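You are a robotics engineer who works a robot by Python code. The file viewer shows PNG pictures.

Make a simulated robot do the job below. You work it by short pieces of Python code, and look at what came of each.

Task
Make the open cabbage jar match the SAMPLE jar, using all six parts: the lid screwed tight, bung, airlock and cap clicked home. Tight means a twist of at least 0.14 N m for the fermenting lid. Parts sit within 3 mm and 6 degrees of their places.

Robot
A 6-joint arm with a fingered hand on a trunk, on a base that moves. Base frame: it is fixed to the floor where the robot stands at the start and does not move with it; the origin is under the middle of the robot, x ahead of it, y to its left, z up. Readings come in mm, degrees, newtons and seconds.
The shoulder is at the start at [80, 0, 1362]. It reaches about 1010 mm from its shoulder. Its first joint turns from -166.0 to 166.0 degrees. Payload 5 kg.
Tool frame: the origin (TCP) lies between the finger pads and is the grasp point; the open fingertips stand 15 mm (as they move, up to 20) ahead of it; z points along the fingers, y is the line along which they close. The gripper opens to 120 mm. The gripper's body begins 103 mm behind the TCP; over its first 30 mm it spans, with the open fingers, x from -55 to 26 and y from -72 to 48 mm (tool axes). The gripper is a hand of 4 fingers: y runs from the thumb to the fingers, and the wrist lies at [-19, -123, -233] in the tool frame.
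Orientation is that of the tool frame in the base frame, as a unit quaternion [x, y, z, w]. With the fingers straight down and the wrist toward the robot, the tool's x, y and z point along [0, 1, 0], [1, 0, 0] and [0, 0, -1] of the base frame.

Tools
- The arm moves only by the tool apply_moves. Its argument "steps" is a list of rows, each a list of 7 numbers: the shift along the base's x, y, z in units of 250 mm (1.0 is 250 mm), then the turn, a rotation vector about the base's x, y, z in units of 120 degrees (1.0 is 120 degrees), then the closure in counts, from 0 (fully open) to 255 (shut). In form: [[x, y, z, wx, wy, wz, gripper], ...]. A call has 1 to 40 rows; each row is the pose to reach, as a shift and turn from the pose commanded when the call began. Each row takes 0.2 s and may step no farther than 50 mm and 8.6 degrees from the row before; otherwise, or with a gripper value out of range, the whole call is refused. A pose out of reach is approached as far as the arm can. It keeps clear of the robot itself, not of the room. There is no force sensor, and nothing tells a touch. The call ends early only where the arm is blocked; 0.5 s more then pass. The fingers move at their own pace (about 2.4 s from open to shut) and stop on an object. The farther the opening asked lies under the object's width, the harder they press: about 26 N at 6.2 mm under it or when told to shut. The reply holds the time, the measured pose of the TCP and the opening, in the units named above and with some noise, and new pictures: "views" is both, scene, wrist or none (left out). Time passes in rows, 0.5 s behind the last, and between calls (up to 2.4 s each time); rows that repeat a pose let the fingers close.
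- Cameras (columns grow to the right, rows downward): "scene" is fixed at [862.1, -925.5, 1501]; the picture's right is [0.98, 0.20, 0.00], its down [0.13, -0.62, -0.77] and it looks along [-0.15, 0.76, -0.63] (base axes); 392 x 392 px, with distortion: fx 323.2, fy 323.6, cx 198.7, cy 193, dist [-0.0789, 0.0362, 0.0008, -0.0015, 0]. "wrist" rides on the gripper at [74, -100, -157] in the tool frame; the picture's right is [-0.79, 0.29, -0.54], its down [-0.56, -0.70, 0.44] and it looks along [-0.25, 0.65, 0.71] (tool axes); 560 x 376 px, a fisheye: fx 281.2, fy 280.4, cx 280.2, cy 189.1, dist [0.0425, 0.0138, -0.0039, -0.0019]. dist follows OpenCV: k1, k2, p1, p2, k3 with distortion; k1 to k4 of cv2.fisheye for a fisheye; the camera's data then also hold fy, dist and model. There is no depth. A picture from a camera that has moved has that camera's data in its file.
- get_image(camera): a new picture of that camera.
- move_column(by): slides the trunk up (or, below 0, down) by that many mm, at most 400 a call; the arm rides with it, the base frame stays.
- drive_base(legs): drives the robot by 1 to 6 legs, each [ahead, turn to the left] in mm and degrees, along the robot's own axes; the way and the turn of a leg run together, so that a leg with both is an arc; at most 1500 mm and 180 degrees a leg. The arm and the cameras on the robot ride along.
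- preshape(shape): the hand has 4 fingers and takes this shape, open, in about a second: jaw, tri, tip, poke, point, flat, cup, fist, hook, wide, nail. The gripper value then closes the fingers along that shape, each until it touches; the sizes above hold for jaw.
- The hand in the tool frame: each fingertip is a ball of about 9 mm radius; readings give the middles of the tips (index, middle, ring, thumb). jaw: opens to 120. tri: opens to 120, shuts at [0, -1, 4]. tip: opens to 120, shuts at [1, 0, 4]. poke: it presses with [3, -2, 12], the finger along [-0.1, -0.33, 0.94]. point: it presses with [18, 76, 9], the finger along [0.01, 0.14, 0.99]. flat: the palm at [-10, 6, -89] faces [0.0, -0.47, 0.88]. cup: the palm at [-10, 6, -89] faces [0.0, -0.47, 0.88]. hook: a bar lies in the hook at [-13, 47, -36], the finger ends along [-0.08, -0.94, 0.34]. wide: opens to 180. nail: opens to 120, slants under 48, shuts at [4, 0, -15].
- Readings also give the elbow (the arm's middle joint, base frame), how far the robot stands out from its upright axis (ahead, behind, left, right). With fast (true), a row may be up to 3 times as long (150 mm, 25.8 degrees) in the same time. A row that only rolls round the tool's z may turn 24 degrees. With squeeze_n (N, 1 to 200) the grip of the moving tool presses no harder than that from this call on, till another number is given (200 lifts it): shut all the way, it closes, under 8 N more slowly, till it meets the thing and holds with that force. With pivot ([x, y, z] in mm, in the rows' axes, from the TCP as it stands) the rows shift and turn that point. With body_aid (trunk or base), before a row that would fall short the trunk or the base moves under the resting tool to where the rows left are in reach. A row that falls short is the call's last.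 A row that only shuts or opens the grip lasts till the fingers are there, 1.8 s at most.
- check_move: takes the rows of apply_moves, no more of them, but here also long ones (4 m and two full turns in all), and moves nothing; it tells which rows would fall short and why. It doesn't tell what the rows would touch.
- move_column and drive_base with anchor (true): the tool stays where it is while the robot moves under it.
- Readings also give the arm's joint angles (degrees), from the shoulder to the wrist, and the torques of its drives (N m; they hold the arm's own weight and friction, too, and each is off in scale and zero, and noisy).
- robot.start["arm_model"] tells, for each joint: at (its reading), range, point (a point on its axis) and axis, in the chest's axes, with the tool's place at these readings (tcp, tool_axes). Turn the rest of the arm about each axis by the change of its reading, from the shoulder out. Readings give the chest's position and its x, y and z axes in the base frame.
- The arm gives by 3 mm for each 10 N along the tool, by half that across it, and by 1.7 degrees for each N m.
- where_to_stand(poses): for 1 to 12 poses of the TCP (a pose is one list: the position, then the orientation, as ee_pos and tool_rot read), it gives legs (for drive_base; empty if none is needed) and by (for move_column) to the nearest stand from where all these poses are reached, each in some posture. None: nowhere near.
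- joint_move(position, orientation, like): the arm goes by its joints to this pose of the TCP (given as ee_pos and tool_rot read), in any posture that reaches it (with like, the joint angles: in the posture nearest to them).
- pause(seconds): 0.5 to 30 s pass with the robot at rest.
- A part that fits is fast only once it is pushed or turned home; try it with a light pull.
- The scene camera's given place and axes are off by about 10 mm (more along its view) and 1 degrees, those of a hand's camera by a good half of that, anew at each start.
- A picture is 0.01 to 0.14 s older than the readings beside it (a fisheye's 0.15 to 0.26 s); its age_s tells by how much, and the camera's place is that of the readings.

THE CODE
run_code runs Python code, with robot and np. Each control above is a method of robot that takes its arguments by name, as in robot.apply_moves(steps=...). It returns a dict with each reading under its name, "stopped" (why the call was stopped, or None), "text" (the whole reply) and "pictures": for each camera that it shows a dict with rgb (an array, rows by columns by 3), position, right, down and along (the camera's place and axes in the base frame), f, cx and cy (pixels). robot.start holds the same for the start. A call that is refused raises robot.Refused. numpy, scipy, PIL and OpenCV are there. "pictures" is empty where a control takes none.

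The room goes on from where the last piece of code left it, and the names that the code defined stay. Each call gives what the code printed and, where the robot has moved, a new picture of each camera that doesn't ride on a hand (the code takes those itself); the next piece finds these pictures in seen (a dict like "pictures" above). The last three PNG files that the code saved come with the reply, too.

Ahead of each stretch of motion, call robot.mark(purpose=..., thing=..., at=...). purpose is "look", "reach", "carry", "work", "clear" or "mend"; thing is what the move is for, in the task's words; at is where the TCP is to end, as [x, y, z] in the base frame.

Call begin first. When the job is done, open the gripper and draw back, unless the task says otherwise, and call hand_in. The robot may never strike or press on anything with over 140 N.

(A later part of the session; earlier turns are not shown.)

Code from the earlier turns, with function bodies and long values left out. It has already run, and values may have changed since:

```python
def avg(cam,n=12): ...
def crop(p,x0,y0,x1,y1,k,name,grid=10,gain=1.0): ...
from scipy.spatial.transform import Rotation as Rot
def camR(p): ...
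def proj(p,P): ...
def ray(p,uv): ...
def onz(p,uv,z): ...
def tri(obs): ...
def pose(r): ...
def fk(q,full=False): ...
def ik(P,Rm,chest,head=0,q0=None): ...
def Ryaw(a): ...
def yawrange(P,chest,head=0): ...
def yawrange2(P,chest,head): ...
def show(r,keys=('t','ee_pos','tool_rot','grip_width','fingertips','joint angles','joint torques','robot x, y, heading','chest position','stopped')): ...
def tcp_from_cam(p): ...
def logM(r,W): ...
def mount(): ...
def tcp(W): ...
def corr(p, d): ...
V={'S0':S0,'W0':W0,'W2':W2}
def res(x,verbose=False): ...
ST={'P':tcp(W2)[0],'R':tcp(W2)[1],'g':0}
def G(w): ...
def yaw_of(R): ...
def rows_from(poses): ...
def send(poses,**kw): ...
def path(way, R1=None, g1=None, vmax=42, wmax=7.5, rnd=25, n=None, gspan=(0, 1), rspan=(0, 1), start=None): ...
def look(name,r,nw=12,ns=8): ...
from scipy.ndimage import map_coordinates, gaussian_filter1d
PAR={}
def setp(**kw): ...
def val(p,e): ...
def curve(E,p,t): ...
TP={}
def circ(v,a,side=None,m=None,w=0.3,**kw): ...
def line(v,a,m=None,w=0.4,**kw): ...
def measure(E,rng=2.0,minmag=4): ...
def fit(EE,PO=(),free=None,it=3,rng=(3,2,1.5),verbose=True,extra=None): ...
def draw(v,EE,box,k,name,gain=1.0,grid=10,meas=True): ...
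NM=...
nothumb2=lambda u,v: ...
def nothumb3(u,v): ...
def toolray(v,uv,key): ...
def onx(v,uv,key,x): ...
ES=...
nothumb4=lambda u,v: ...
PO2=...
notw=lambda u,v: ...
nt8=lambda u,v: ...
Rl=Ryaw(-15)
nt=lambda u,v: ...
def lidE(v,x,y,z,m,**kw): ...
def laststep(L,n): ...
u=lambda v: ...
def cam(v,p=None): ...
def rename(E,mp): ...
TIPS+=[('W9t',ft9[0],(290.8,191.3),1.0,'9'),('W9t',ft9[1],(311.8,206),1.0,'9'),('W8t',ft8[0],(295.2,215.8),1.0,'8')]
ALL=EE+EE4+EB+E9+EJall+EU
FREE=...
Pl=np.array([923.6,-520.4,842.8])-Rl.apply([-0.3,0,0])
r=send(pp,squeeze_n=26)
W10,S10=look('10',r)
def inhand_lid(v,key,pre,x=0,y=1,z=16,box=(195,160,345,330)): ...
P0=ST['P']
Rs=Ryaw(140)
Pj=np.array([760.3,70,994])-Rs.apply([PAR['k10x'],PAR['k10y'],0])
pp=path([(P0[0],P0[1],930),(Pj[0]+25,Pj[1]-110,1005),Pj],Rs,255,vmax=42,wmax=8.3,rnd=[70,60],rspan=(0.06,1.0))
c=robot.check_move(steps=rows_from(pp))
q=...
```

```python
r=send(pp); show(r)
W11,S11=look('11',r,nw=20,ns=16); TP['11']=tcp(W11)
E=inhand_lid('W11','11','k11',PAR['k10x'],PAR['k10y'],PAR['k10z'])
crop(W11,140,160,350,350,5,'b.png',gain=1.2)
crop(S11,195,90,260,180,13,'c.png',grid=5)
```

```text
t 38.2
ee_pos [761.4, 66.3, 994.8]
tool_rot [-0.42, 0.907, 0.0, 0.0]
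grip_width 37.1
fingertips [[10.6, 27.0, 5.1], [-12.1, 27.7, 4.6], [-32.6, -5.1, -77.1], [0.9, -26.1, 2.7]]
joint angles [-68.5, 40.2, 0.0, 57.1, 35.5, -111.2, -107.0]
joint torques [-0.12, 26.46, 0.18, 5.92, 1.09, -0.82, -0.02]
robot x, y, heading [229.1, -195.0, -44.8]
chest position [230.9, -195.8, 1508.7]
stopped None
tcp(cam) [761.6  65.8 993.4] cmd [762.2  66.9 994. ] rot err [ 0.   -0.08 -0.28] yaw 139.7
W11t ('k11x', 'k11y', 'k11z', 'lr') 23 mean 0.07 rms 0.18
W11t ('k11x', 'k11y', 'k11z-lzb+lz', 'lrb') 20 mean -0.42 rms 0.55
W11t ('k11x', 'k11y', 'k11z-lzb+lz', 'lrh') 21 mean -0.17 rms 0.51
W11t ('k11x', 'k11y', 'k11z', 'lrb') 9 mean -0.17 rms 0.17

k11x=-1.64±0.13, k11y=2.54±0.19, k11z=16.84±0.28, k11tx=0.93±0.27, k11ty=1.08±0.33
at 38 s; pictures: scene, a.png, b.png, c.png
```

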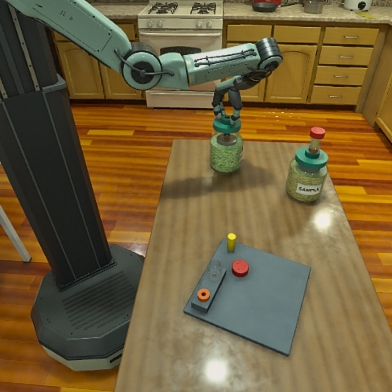

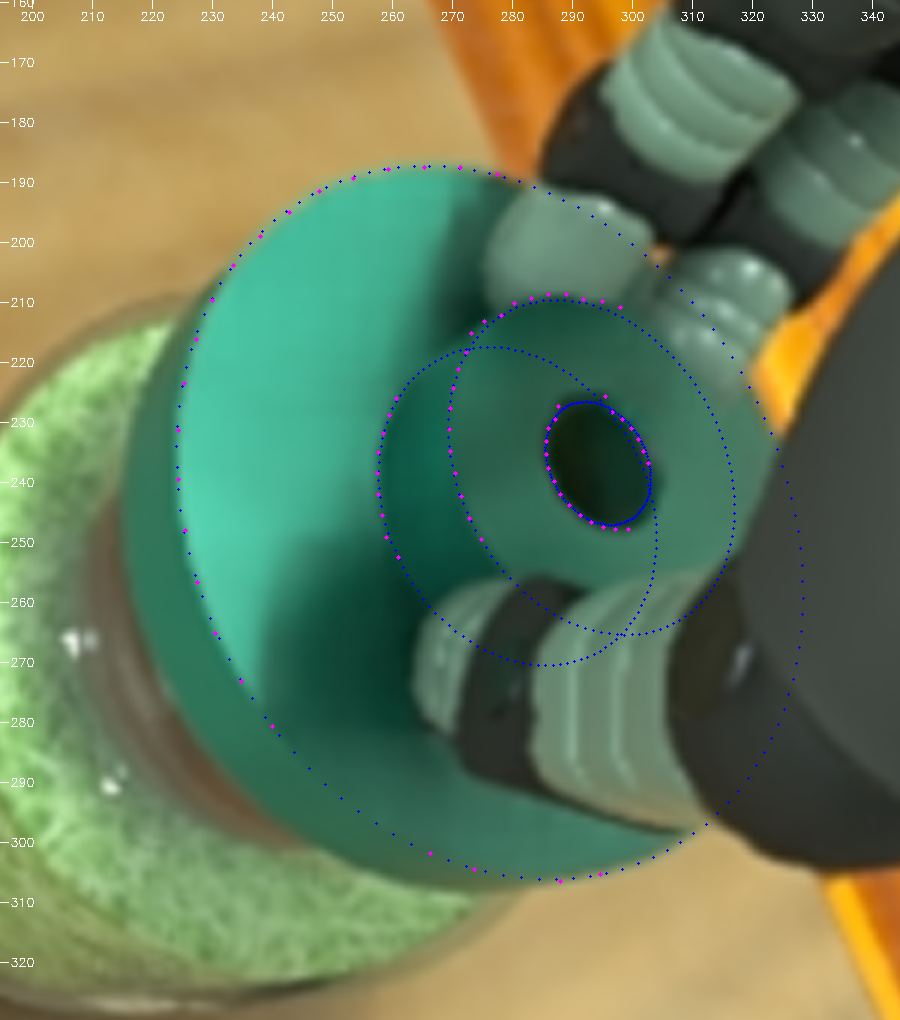

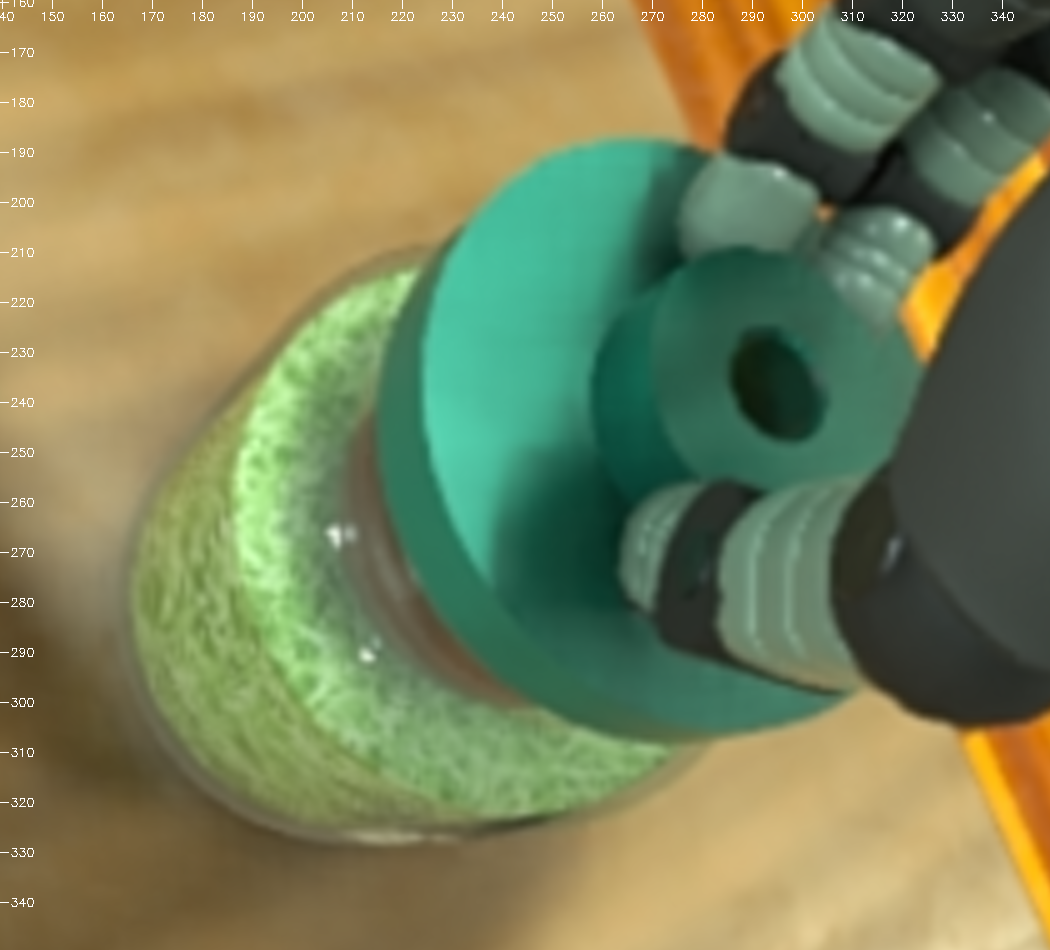

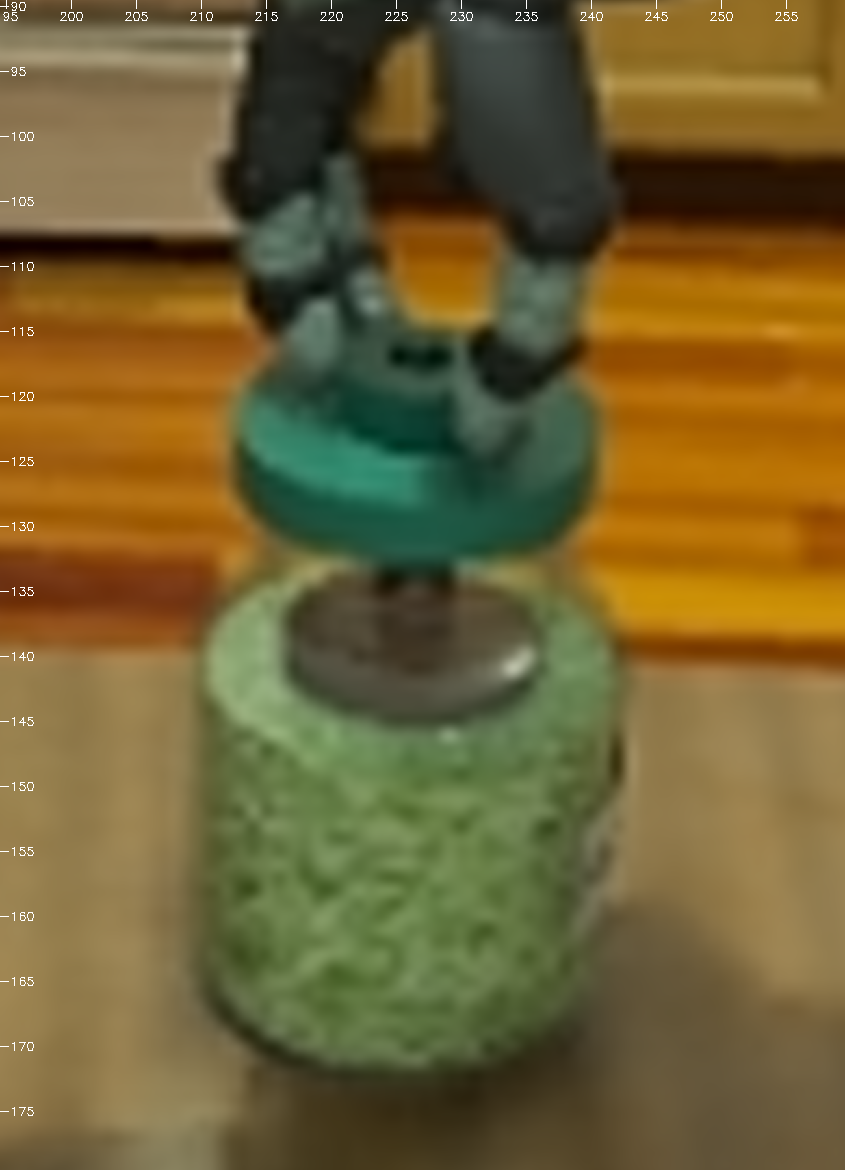

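```python
def sides(v,x,y,rad,z0,z1,**kw):
    C=cam(v); d=np.array([val(PAR,x),val(PAR,y)])-C['position'][:2]; D=np.linalg.norm(d); d/=D; n_=np.array([-d[1],d[0]]); sn=val(PAR,rad)/D; cs=np.sqrt(1-sn*sn); o=[]
    for sg in (1,-1):
        e=-d*sn+sg*n_*cs
        o.append(line(v,(f'{x}+({rad})*{e[0]}',f'{y}+({rad})*{e[1]}',z0,f'{x}+({rad})*{e[0]}',f'{y}+({rad})*{e[1]}',z1),**kw))
    return o
for a in 'xyz': setp(**{'W11n'+a:(0,0.7)})
EJ11=[circ('W11',('jx','jy','jzc','jrc'),m=lambda u,v:(u<222 and v<300) or (v>312 and u<268)),circ('W11',('jx','jy','jzb','jrb'),side='near',w=.4,m=lambda u,v:u<200),
      circ('W11',('ux','uy','uz+wz2-zt','wr2'),side='near',m=lambda u,v:u<240 and v>248,w=.6)]+sides('W11','jx','jy','jrb','820','900',w=.3,minmag=2)[:1]
kw=dict(tool='11',tilt=('k11tx','k11ty','k11z'))
EL11=E+[circ('S11',('k11x','k11y','k11z+18.5','lr'),side='near',**kw),circ('S11',('k11x','k11y','k11z','lr'),m=lambda u,v:(v>119 and u<228) or (u>239 and v>117),**kw),circ('S11',('k11x','k11y','k11z-lzb+lz','lrh'),w=.5,**kw)]
ALL2=ALL+EJ11+EL11
FREE2=FREE+['W11nx','W11ny','W11nz']+['k11'+k for k in('x','y','z','tx','ty')]
PO3=PO2+[('W9',NM['tray_NR'],(323.3,226.8),.5,None)]
measure_first=[measure(E_,3) for E_ in EJ11+EL11]
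fit(EJ11,free=['W11nx','W11ny','W11nz'],verbose=2)
fit(ALL2,PO3+TIPS,free=FREE2,rng=(1.5,1.5),it=2,verbose=1)
draw('W11',EJ11,(140,160,350,350),5,'b.png',gain=1.2); draw('S11',EL11,(205,105,250,145),20,'c.png',gain=1.3)
print('lid centre',TP['11'][0]+TP['11'][1].apply([PAR['k11x'],PAR['k11y'],PAR['k11z']]))
```

```text
W11 ('jx', 'jy', 'jzc', 'jrc') 22 mean 0.02 rms 0.49
W11 ('jx', 'jy', 'jzb', 'jrb') 17 mean 0.03 rms 0.53
W11 ('ux', 'uy', 'uz+wz2-zt', 'wr2') 14 mean 0.30 rms 0.50
W11 ('jx+(jrb)*-0.7719865030872566', 'jy+(jrb)*-0.6356389219133054', '820', 'jx+(jrb)*-0.7719865030872566', 'jy+(jrb)*-0.6356389219133054', '900') 12 mean -0.02 rms 0.11

W11nx=-0.49±0.10, W11ny=0.82±0.14, W11nz=-0.16±0.48
S0 (231.5, 235.8) [-0.08  0.11]; W0 (426.7, 322.8) [0.28 0.06]; S0 (240.0, 265.8) [ 0.05 -0.02]; W0 (431.3, 321.7) [ 0.08 -0.55]; S0 (274.5, 262.3) [0.03 0.08]; W0 (432.3, 294.3) [-0.07 -0.16]; S0 (263.3, 306.3) [-0.17  0.06]; W0 (452.0, 313.2) [ 0.2  -0.17]; S0 (203.1, 293.8) [ 0.04 -0.24]; W0 (450.4, 351.3) [0.11 0.06]; S0 (223.2, 237.3) [-0.23  0.09]; W0 (406.7, 330.3) [-0.07 -0.24]; S0 (310.5, 266.5) [-0.09  0.19]; W0 (420.5, 267.0) [-0.01  0.21]; S0 (182.8, 310.5) [ 0.5  -0.34]; W0 (444.5, 365.8) [-0.29  0.51]; S0 (226.3, 269.5) [-0.34 -0.27]; W0 (435, 333.2) [-0.04 -0.38]; S0 (190.8, 302.2) [0.18 0.07]; W0 (449.5, 360) [-0.2   0.29]; W2 (142.2, 358.7) [0.11 0.24]; W2 (177.3, 323.5) [-0.26 -0.15]; W2 (152.0, 274.2) [-0.12 -0.06]; W2 (230.2, 267.7) [-0.09  0.11]; W2 (120.6, 225.4) [-0.06 -0.17]; W2 (265.3, 357.2) [ 0.41 -0.09]; W2 (195.8, 339.4) [ 0.13 -0.11]; W2 (247.8, 233.0) [ 0.26 -0.08]; S0 (288.6, 354.4) [-0.46  0.05]; W3 (253.5, 257.2) [-0.21 -0.37]; W3 (362.7, 313.7) [-0.09 -0.37]; W3 (247.7, 358.8) [-0.18 -0.32]; W3 (237.3, 174.3) [-0.88 -0.24]; W4 (279.5, 243.4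) [ 0.06 -0.02]; W4 (274.8, 358.7) [-0.33 -0.21]; W4 (255, 156) [0.46 0.22]; W9 (323.3, 226.8) [-0.11 -0.22]; S0 (187.3, 51.7) [ 0.18 -1.28]; S0 (249.3, 160.3) [ 0.44 -0.57]; S0 (298.2, 202.3) [ 0.5  -0.98]; S0 (261.2, 255.3) [-0.19 -0.49]; W4t (298.2, 209.0) [-1.47  0.05]; W4t (274.5, 279) [0.91 3.16]; W2t (299.8, 170) [-0.51 -0.13]; W2t (319, 183.8) [-1.32 -0.17]; W2t (257.5, 330) [-0.96  2.43]; S8 (234.5, 115.7) [-0.14 -0.42]; S8 (220.3, 116) [ 0.25 -0.04]; W9t (290.8, 191.3) [-0.05  0.03]; W9t (311.8, 206) [ 0.73 -0.09]; W8t (295.2, 215.8) [-1.3  -0.82]; 
ds0=-3.61±2.02, dw0=-4.81±0.42, ds1=0.91±1.98, dw1=3.33±0.38, ds2=4.37±1.42, dw2=-4.83±0.66, ds3=-0.83±0.11, dw3=-0.61±0.05, ds4=0.29±0.12, dw4=-0.19±0.06, ds5=0.49±0.11, dw5=0.25±0.05, zt=808.63±1.05, wx=947.73±0.43, wy=-389.20±0.50, wzk=839.24±0.96, lx=924.36±0.46, ly=-521.95±0.60, lzb=844.78±0.85, cx=862.67±0.41, cy=-406.97±0.48, cz=828.10±0.87, fx=830.32±0.40, fy=-334.82±0.46, fz=855.79±0.83, bx=786.73±0.51, by=-513.97±0.61, bz=844.43±0.94, t1x=805.27±1.27, t1y=-301.67±1.59, t2x=1045.71±0.80, t2y=-361.77±0.76, t3x=985.74±0.81, t3y=-603.79±0.94, t4x=745.50±1.03, t4y=-543.78±1.21, r1x=828.90±0.82, r1y=-426.77±0.92, r2x=762.06±1.20, r2y=-533.65±1.42, rz=831.55±1.36, wr=35.60±0.15, wz=821.64±0.89, wrk=10.82±0.19, wzb=823.44±0.96, lr=48.65±0.10, lz=828.42±0.87, lrb=21.84±0.07, lrh=8.02±0.05, cr=21.17±0.06, fr=10.89±0.10, br=13.95±0.17, brh=4.82±0.24, jx=761.98±0.34, jy=68.65±0.39, jzc=902.97±0.72, jrc=56.16±0.13, jrb=59.71±0.16, jzr=942.96±0.92, jrr=43.16±1.00, jri=37.47±0.29, jzb=803.55±1.11, wr2=34.79±0.17, wz2=811.17±0.90, ux=762.22±0.37, uy=66.64±0.41, uz=901.42±0.99, klag=0.13±0.08, W0nx=-0.28±0.47, W0ny=0.60±0.66, W0nz=-0.32±0.56, W2nx=0.23±0.40, W2ny=0.15±0.37, W2nz=-0.35±0.50, W3nx=-0.25±0.34, W3ny=-0.74±0.37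, W3nz=-2.11±0.85, W4nx=-0.29±0.34, W4ny=-0.08±0.34, W4nz=0.12±0.40, W6nx=0.27±0.30, W6ny=-1.56±0.39, W6nz=-0.87±0.60, W7nx=-0.10±0.29, W7ny=0.07±0.33, W7nz=0.29±0.50, W8nx=0.08±0.29, W8ny=-0.17±0.33, W8nz=-0.07±0.46, W9nx=0.92±0.42, W9ny=0.29±0.39, W9nz=1.12±0.56, W11nx=0.59±0.47, W11ny=-1.02±0.67, W11nz=-0.76±0.70, k11x=-2.01±0.43, k11y=2.80±0.43, k11z=16.93±0.77, k11tx=1.15±0.28, k11ty=1.42±0.32
lid centre [760.7660976   69.12390055 976.47366305]
at 38 s; pictures: b.png, c.png
```

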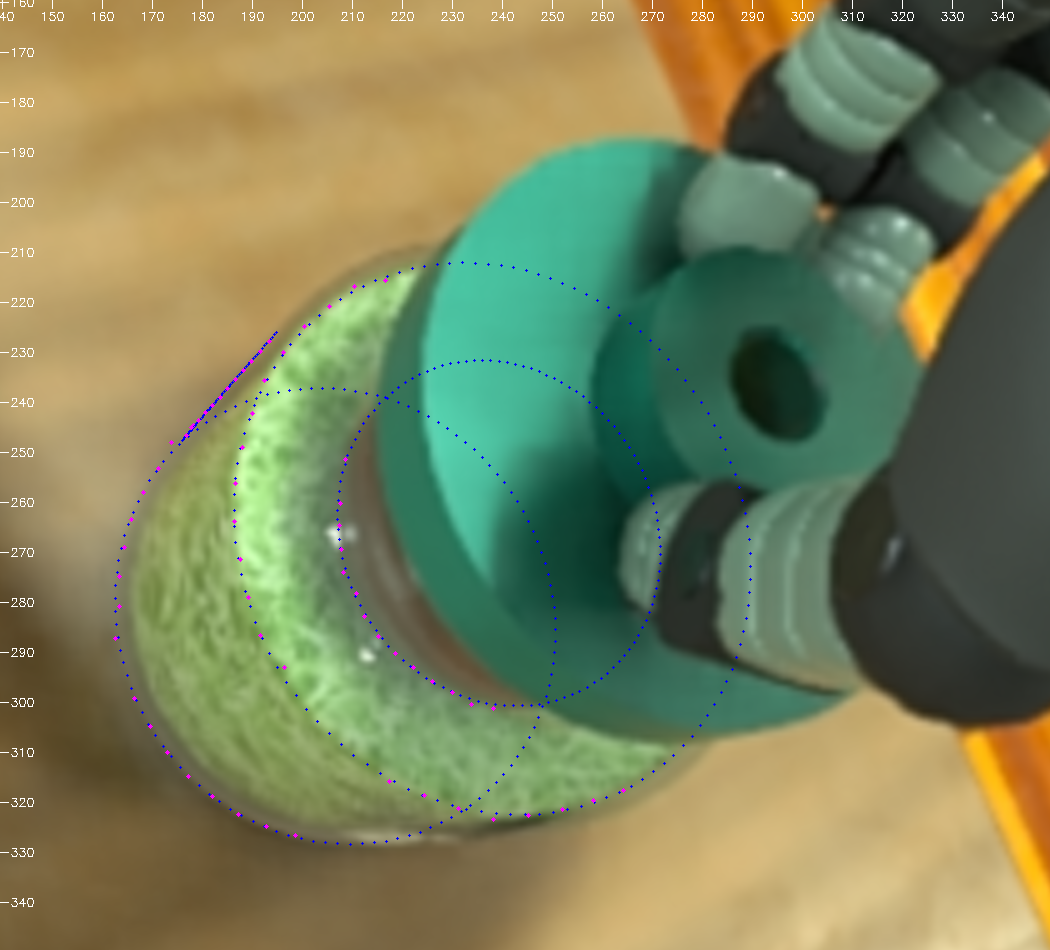

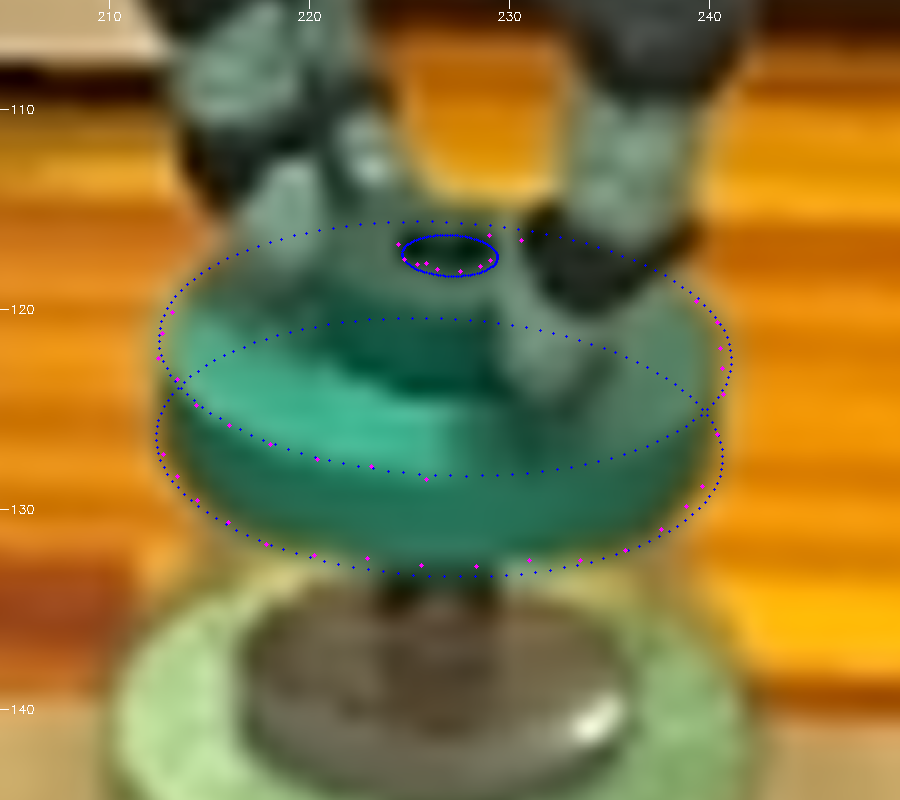

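```python
TILT=Rot.from_rotvec(np.radians([-0.5,-1.1,0]))
LC=np.array([PAR['k11x'],PAR['k11y'],PAR['k11z']])
cmdC=ST['P']+ST['R'].apply(LC); print(cmdC)
AXc=cmdC[:2]+[0.9,0]
def lidpose(yaw,zl,ax=None):
    R_=Ryaw(yaw)*TILT; ax=AXc if ax is None else ax
    return np.array([ax[0],ax[1],zl])-R_.apply(LC),R_
P_,R_=lidpose(140,950)
P1,_=lidpose(140,968)
pp=path([P1,P_],R_,255,n=6,rnd=3,rspan=(0,0.4)); pp.append(pp[-1])
r=send(pp); show(r)
W12,S12=look('12',r,nw=16,ns=16); TP['12']=tcp(W12)
E=inhand_lid('W12','12','k12',PAR['k11x'],PAR['k11y'],PAR['k11z'],box=(160,160,345,340))
print('lid centre',TP['12'][0]+TP['12'][1].apply([PAR['k12x'],PAR['k12y'],PAR['k12z']]))
crop(S12,195,90,260,180,13,'c.png',grid=5)
```

```text
[761.32078668  70.27242754 977.06642197]
t 39.9
ee_pos [764.0, 66.8, 970.2]
tool_rot [-0.421, 0.907, 0.006, 0.007]
grip_width 37.6
fingertips [[10.8, 27.1, 4.2], [-12.2, 27.8, 4.2], [-32.6, -5.1, -77.1], [0.8, -25.7, 2.9]]
joint angles [-68.2, 40.2, 0.0, 53.0, 35.1, -107.4, -110.1]
joint torques [-0.89, 22.7, 0.16, 3.72, 0.43, -0.12, -0.44]
robot x, y, heading [229.1, -195.0, -44.8]
chest position [230.1, -196.2, 1508.8]
stopped None
tcp(cam) [764.3  67.5 970.2] cmd [763.   66.6 966.9] rot err [-0.17 -0.08 -0.3 ] yaw 139.7
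W12t ('k12x', 'k12y', 'k12z', 'lr') 24 mean 0.02 rms 0.23
W12t ('k12x', 'k12y', 'k12z-lzb+lz', 'lrb') 19 mean -0.16 rms 0.47
W12t ('k12x', 'k12y', 'k12z-lzb+lz', 'lrh') 21 mean -0.32 rms 0.57
W12t ('k12x', 'k12y', 'k12z', 'lrb') 8 mean -0.01 rms 0.18

k12x=-1.82±0.15, k12y=3.13±0.21, k12z=16.68±0.29, k12tx=1.21±0.34, k12ty=1.55±0.35
lid centre [763.21767214  71.15851755 953.55515022]
at 40 s; pictures: scene, a.png, c.png
```

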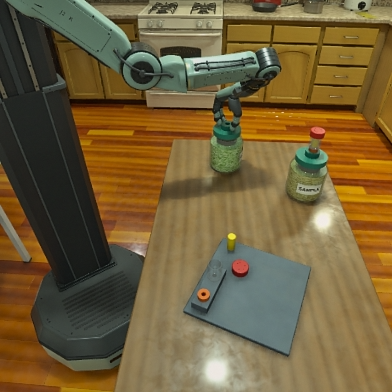

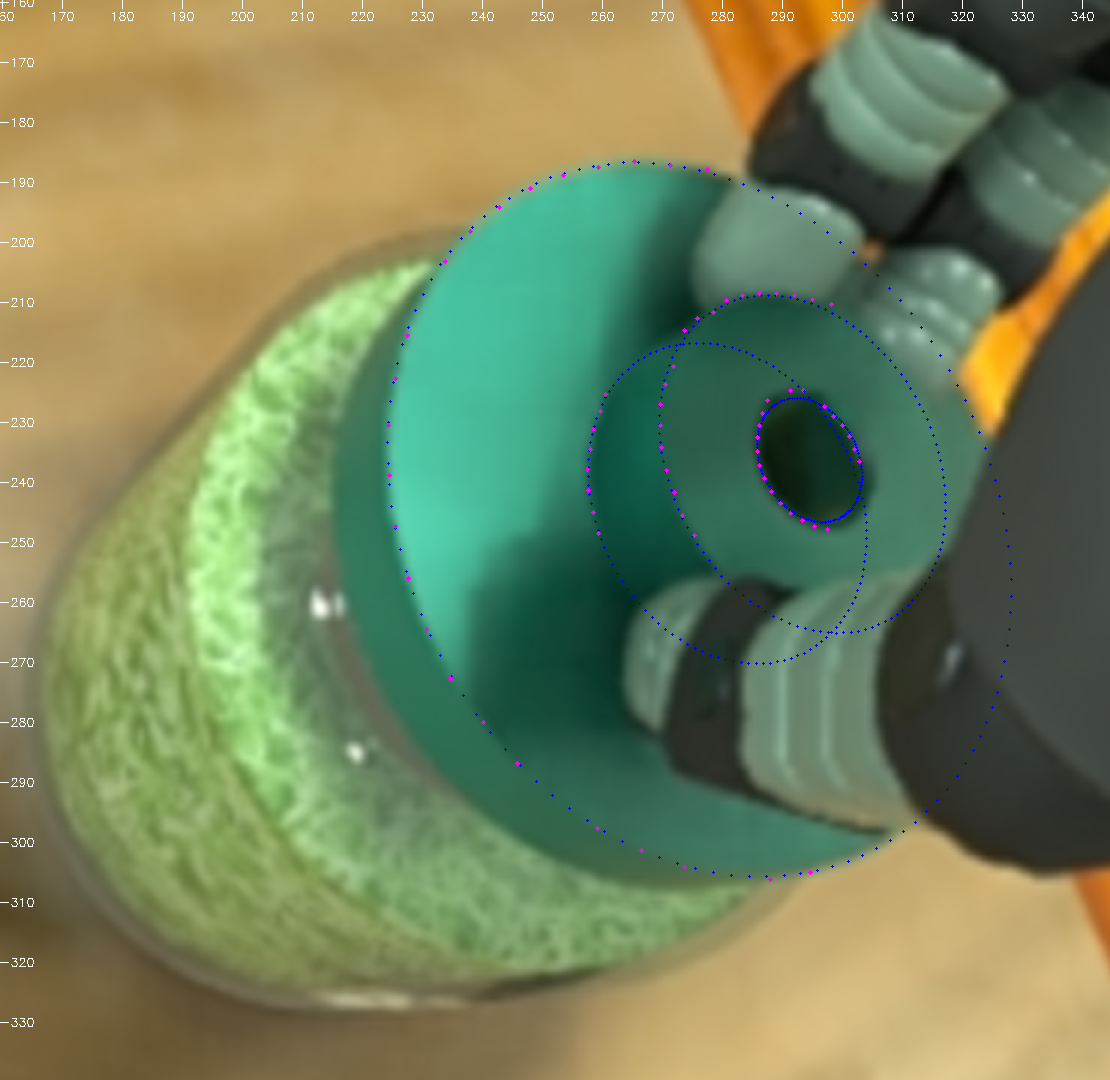

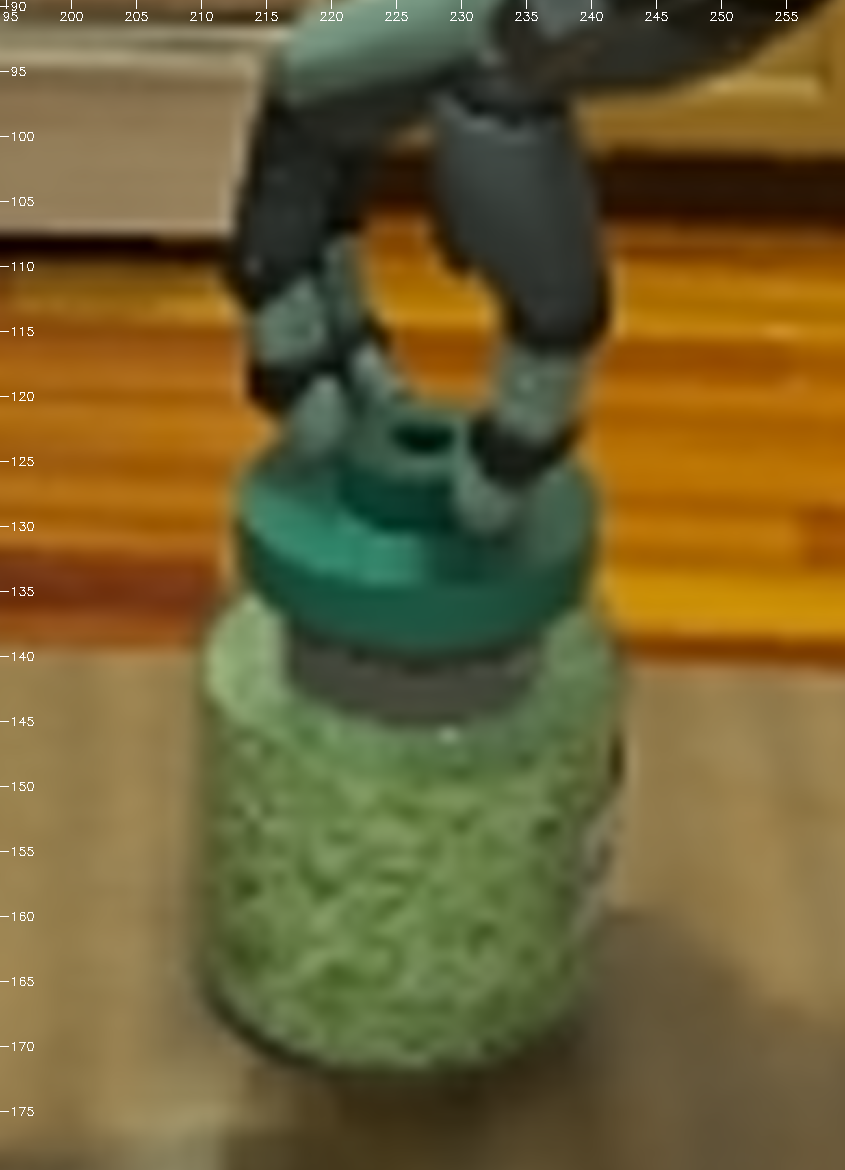

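```python
def jar_in(v,pre,m1,m2,side=0):
    setp(**{pre+'x':PAR['jx'],pre+'y':PAR['jy'],pre+'z':(0,1.0)})
    E=[circ(v,(pre+'x',pre+'y','jzc+'+pre+'z','jrc'),m=m1,w=.45),circ(v,(pre+'x',pre+'y','jzb+'+pre+'z','jrb'),side='near',w=.4,m=m2)]+sides(v,pre+'x',pre+'y','jrb','820','900',w=.3,minmag=2)
    fit(E,free=[pre+'x',pre+'y',pre+'z'],verbose=2,rng=(3,2,1.5)); return E
Ej=jar_in('W12','m12',lambda u,v:(u<228 and v<300) or (v>312 and u<275),lambda u,v:u<205)
draw('W12',Ej,(160,160,345,340),6,'a.png')
# sample heights in the present calibration
fit(ES[:1]+ES[2:4],free=['sx','sy','szl','szc'],verbose=2,rng=(3,2,1.5))
def lid_scene(v,pre,z0,m=lambda u,v:True):
    setp(**{pre+'x':PAR['jx'],pre+'y':(PAR['jy'],0.3),pre+'z':z0})
    a=(pre+'x',pre+'y')
    E=[circ(v,a+(pre+'z-18.5','lr'),side='near'),circ(v,a+(pre+'z','lr'),m=m),circ(v,a+(pre+'z+lzb-lz','lrh'),w=.5)]
    fit(E,free=[pre+'x',pre+'y',pre+'z'],verbose=2,rng=(2,1.5,1.5)); return E
El=lid_scene('S12','n12',953,lambda u,v:(v>126 and u<228) or (u>239 and v>123))
draw('S12',El,(205,110,250,150),20,'c.png',gain=1.3)
```

```text
W12 ('m12x', 'm12y', 'jzc+m12z', 'jrc') 23 mean 0.12 rms 0.51
W12 ('m12x', 'm12y', 'jzb+m12z', 'jrb') 14 mean -0.28 rms 0.37
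W12 ('m12x+(jrb)*-0.766812893365606', 'm12y+(jrb)*-0.6418706930280178', '820', 'm12x+(jrb)*-0.766812893365606', 'm12y+(jrb)*-0.6418706930280178', '900') 14 mean 0.02 rms 0.13
W12 ('m12x+(jrb)*0.9773339458963726', 'm12y+(jrb)*-0.21170346761124753', '820', 'm12x+(jrb)*0.9773339458963726', 'm12y+(jrb)*-0.21170346761124753', '900') 15 mean 0.05 rms 0.60

m12x=763.72±0.09, m12y=70.30±0.14, m12z=1.20±0.62
S0 ('sx', 'sy', 'szl', 'lr') 32 mean 0.04 rms 0.10
S0 ('sx', 'sy', 'szl', 'lrb') 8 mean -0.02 rms 0.07
S0 ('sx', 'sy', 'szc', 'cr') 17 mean -0.16 rms 0.21

sx=1040.96±0.88, sy=-37.11±4.04, szl=947.23±2.58, szc=1033.87±2.13
S12 ('n12x', 'n12y', 'n12z-18.5', 'lr') 14 mean 0.34 rms 0.69
S12 ('n12x', 'n12y', 'n12z', 'lr') 14 mean 0.00 rms 0.38
S12 ('n12x', 'n12y', 'n12z+lzb-lz', 'lrh') 12 mean -0.01 rms 0.23

n12x=761.78±0.40, n12y=68.65±0.30, n12z=953.66±0.42
at 40 s; pictures: a.png, c.png
```

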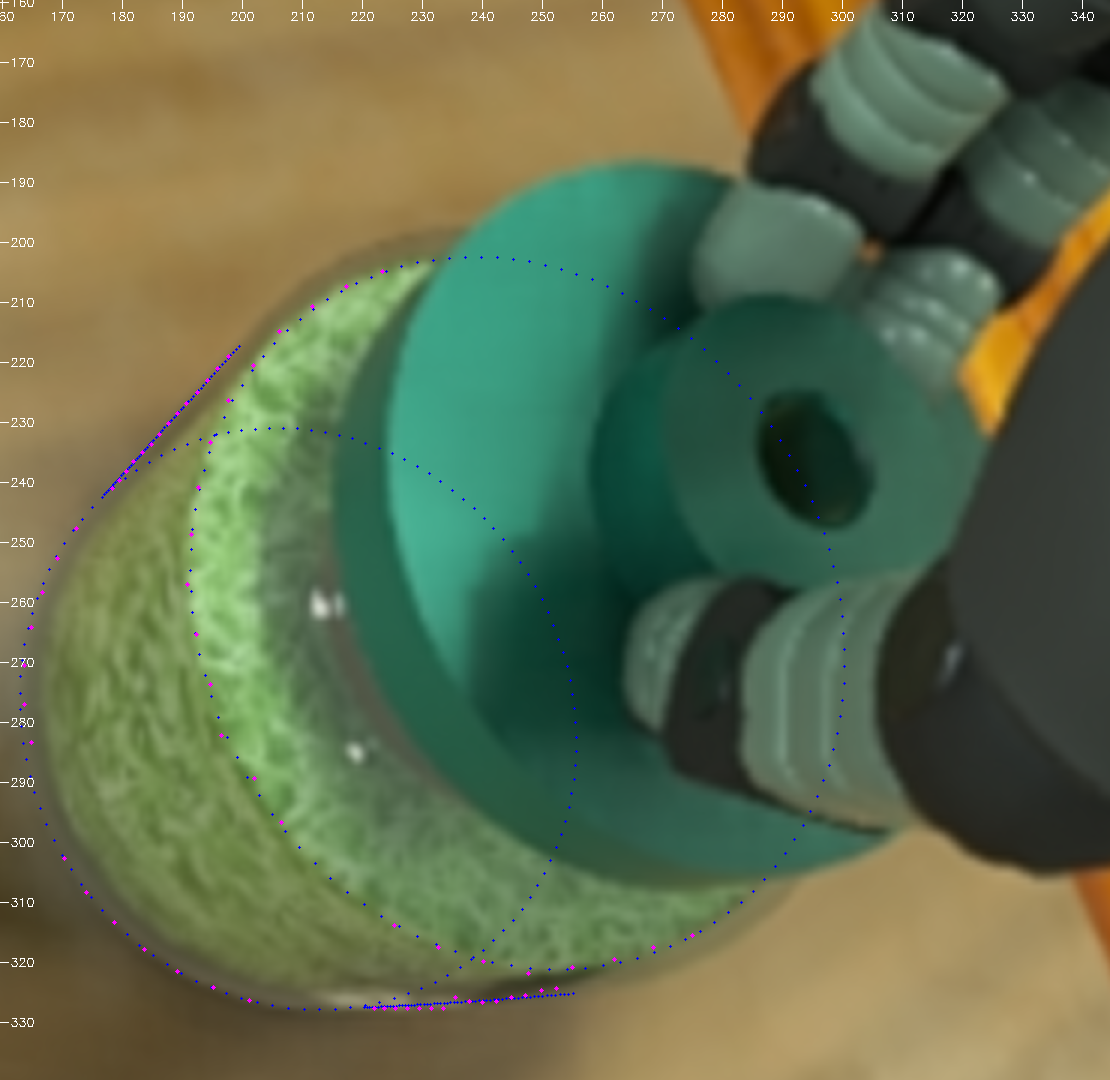

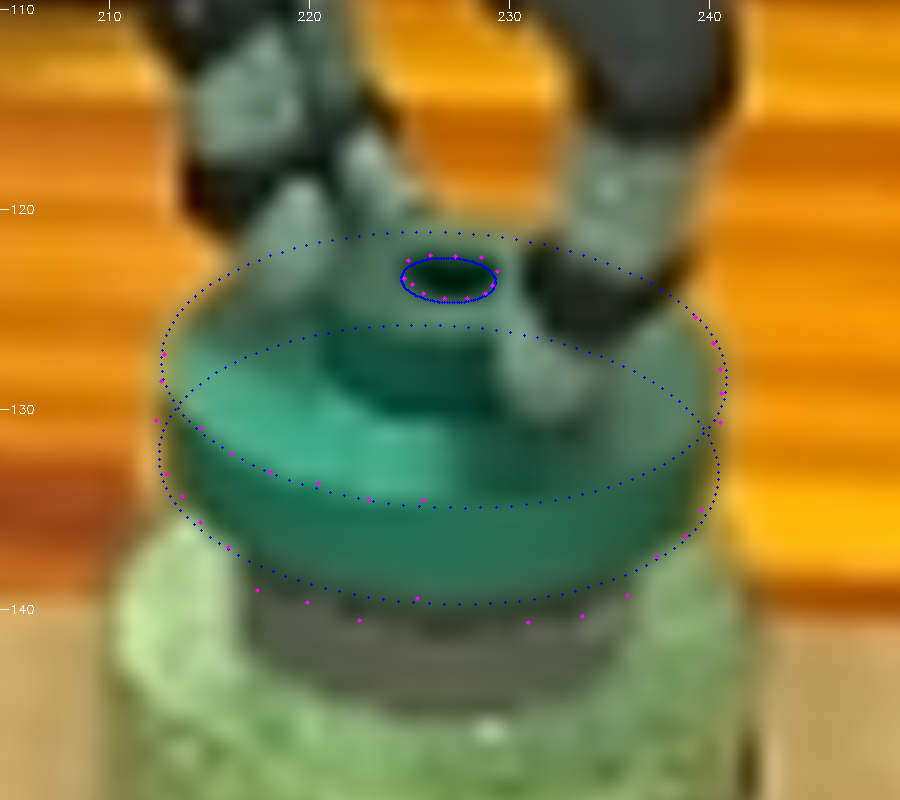

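```python
def unwrap(v,x=None,y=None):
    x=PAR['jx'] if x is None else x; y=PAR['jy'] if y is None else y
    C=cam(v); a0=np.degrees(np.arctan2(C['position'][1]-y,C['position'][0]-x))
    A=np.radians(a0+np.arange(-75,75.1,0.5)); Z=np.arange(890,812,-1.0)
    AA,ZZ=np.meshgrid(A,Z); Q=np.stack([x+56*np.cos(AA),y+56*np.sin(AA),ZZ],-1).reshape(-1,3)
    uv=proj(C,Q); g=V[v]['rgb'][...,1]
    return map_coordinates(g,[uv[:,1],uv[:,0]],order=3).reshape(AA.shape)
from scipy.ndimage import gaussian_filter
def jarturn(v,ref='S8'):
    a=unwrap(ref); b=unwrap(v); hp=lambda i:(i-gaussian_filter(i,(6,12)))/gaussian_filter(i,(6,12))
    a=hp(a); b=hp(b); sc=[]
    for s_ in range(-80,81):
        lo,hi=max(50,50-s_),min(250,250-s_)
        x=a[:,lo:hi].ravel(); y=b[:,lo+s_:hi+s_].ravel(); sc.append(np.corrcoef(x,y)[0,1])
    j=int(np.argmax(sc)); return (j-80)*0.5,round(sc[j],2)
print('before',jarturn('S12'))
robot.mark(purpose='work',thing='lid',at=[762,70,963])
def screw(y0,y1,z0,z1,step=8.0,g=255):
    n=int(np.ceil(abs(y1-y0)/step))+1; w=np.ones(n); w[0]=w[-1]=0.5; u_=np.cumsum(w)/w.sum()
    return [(*lidpose(y0+(y1-y0)*t,z0+(z1-z0)*t),g) for t in u_]
pp=screw(140,-40,950,946.5)
c=robot.check_move(steps=rows_from(pp)); print(c['text'])
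if c['text'].startswith('every'):
    r=send(pp); show(r)
    W13,S13=look('13',r,nw=16,ns=16); TP['13']=tcp(W13)
    print('jar turn',jarturn('S13'))
    E=inhand_lid('W13','13','k13',PAR['k12x'],PAR['k12y'],PAR['k12z'],box=(160,160,345,340))
    print('lid centre',TP['13'][0]+TP['13'][1].apply([PAR['k13x'],PAR['k13y'],PAR['k13z']]))
    crop(S13,195,90,260,180,13,'c.png',grid=5)
```

```text
before (0.0, np.float64(1.0))
every row is in reach
fingertips at the last pose, as now bent (base frame): [[789.0, 65.0, 959.0], [775.0, 47.0, 960.0], [737.0, 54.0, 1042.0], [742.0, 92.0, 960.0]]
t 45.1
ee_pos [762.3, 72.6, 967.4]
tool_rot [0.907, 0.422, -0.003, 0.006]
grip_width 36.2
fingertips [[10.8, 27.1, 4.2], [-12.2, 27.8, 4.2], [-32.6, -5.1, -77.1], [-0.4, -25.1, 3.3]]
joint angles [-91.7, 24.0, 0.0, 80.4, -38.2, -100.1, 78.4]
joint torques [-1.36, 19.53, -0.14, 3.6, -0.15, 0.24, -0.03]
robot x, y, heading [229.1, -195.0, -44.8]
chest position [228.8, -197.1, 1507.2]
stopped None
tcp(cam) [762.3  72.3 969.3] cmd [761.5  74.  963.4] rot err [ 0.29 -0.36 -0.03] yaw -40.0
jar turn (0.0, np.float64(1.0))
W13t ('k13x', 'k13y', 'k13z', 'lr') 25 mean 0.02 rms 0.18
W13t ('k13x', 'k13y', 'k13z-lzb+lz', 'lrb') 11 mean -0.37 rms 0.52
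W13t ('k13x', 'k13y', 'k13z-lzb+lz', 'lrh') 25 mean 0.00 rms 0.49
W13t ('k13x', 'k13y', 'k13z', 'lrb') 7 mean 0.03 rms 0.17

k13x=-3.30±0.14, k13y=3.06±0.23, k13z=16.37±0.30, k13tx=1.11±0.38, k13ty=0.65±0.39
lid centre [762.53414964  67.56137742 953.00800315]
at 45 s; pictures: scene, a.png, c.png
```

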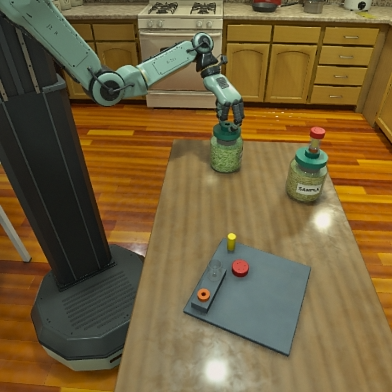

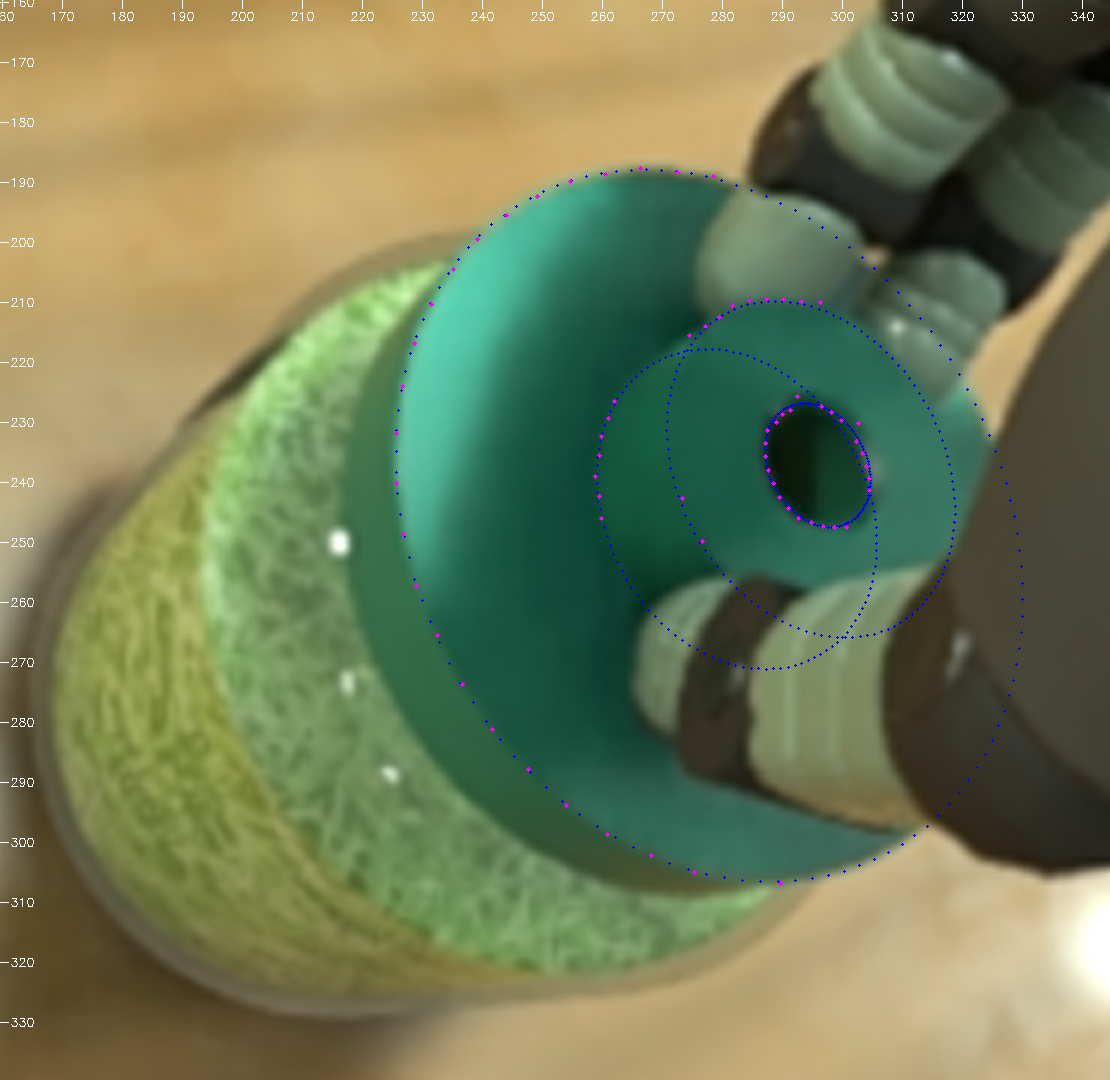

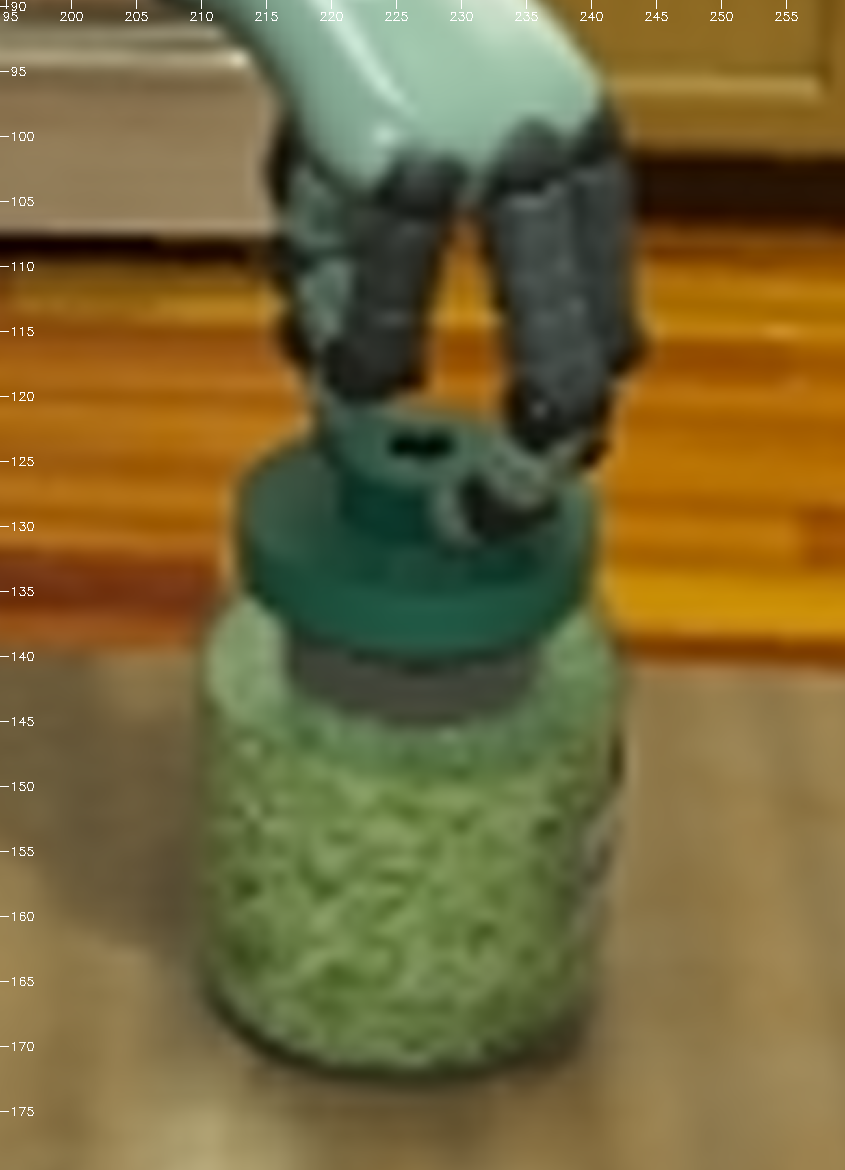

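```python
def holepos(v,c=(227,123.5)):
    g=V[v]['rgb'].mean(2); x0,y0=int(round(c[0])),int(round(c[1]))
    sub=g[y0-2:y0+3,x0-4:x0+4]; bg=np.percentile(sub,70); w=np.clip(bg*0.85-sub,0,None); yy,xx=np.mgrid[y0-2:y0+3,x0-4:x0+4]
    return np.array([(w*xx).sum(),(w*yy).sum()])/w.sum()
print(holepos('S12',(227,123)),holepos('S13',(227,124)))
pp=screw(-40,-85,946.5,946.3)
c=robot.check_move(steps=rows_from(pp)); print(c['text'])
if c['text'].startswith('every'):
    r=send(pp); show(r)
    W14,S14=look('14',r,nw=12,ns=16); TP['14']=tcp(W14)
    print('jar turn',jarturn('S14'),holepos('S14',(227,124)))
    E=inhand_lid('W14','14','k14',PAR['k13x'],PAR['k13y'],PAR['k13z'],box=(160,160,345,340))
    print('lid centre',TP['14'][0]+TP['14'][1].apply([PAR['k14x'],PAR['k14y'],PAR['k14z']]))
    crop(S14,195,90,260,180,13,'c.png',grid=5)
```

```text
[226.89028418 123.27553482] [226.85195165 123.80035207]
every row is in reach
fingertips at the last pose, as now bent (base frame): [[778.0, 48.0, 959.0], [755.0, 45.0, 960.0], [733.0, 77.0, 1042.0], [761.0, 100.0, 960.0]]
t 46.7
ee_pos [764.6, 74.2, 967.9]
tool_rot [0.999, 0.046, -0.007, 0.006]
grip_width 37.1
fingertips [[11.6, 27.2, 5.0], [-13.0, 29.7, 4.9], [-32.6, -5.1, -77.1], [1.2, -25.5, 3.8]]
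joint angles [-89.8, 41.0, 0.0, 50.9, -30.8, -115.2, 121.9]
joint torques [-0.97, 23.05, -0.71, 5.13, -0.07, 0.44, -0.07]
robot x, y, heading [229.1, -195.0, -44.8]
chest position [228.5, -197.2, 1507.2]
stopped None
tcp(cam) [765.1  71.5 967.7] cmd [764.3  73.4 963.2] rot err [-0.29 -0.23  0.32] yaw -84.7
jar turn (0.0, np.float64(1.0)) [226.26683011 123.77670824]
W14t ('k14x', 'k14y', 'k14z', 'lr') 26 mean 0.05 rms 0.19
W14t ('k14x', 'k14y', 'k14z-lzb+lz', 'lrb') 13 mean -0.38 rms 0.43
W14t ('k14x', 'k14y', 'k14z-lzb+lz', 'lrh') 26 mean 0.01 rms 0.35
W14t ('k14x', 'k14y', 'k14z', 'lrb') 3 mean -0.27 rms 0.07

k14x=-2.56±0.15, k14y=3.86±0.21, k14z=16.89±0.26, k14tx=1.50±0.33, k14ty=1.23±0.35
lid centre [762.68868695  67.12776718 950.88721988]
at 47 s; pictures: scene, a.png, c.png
```

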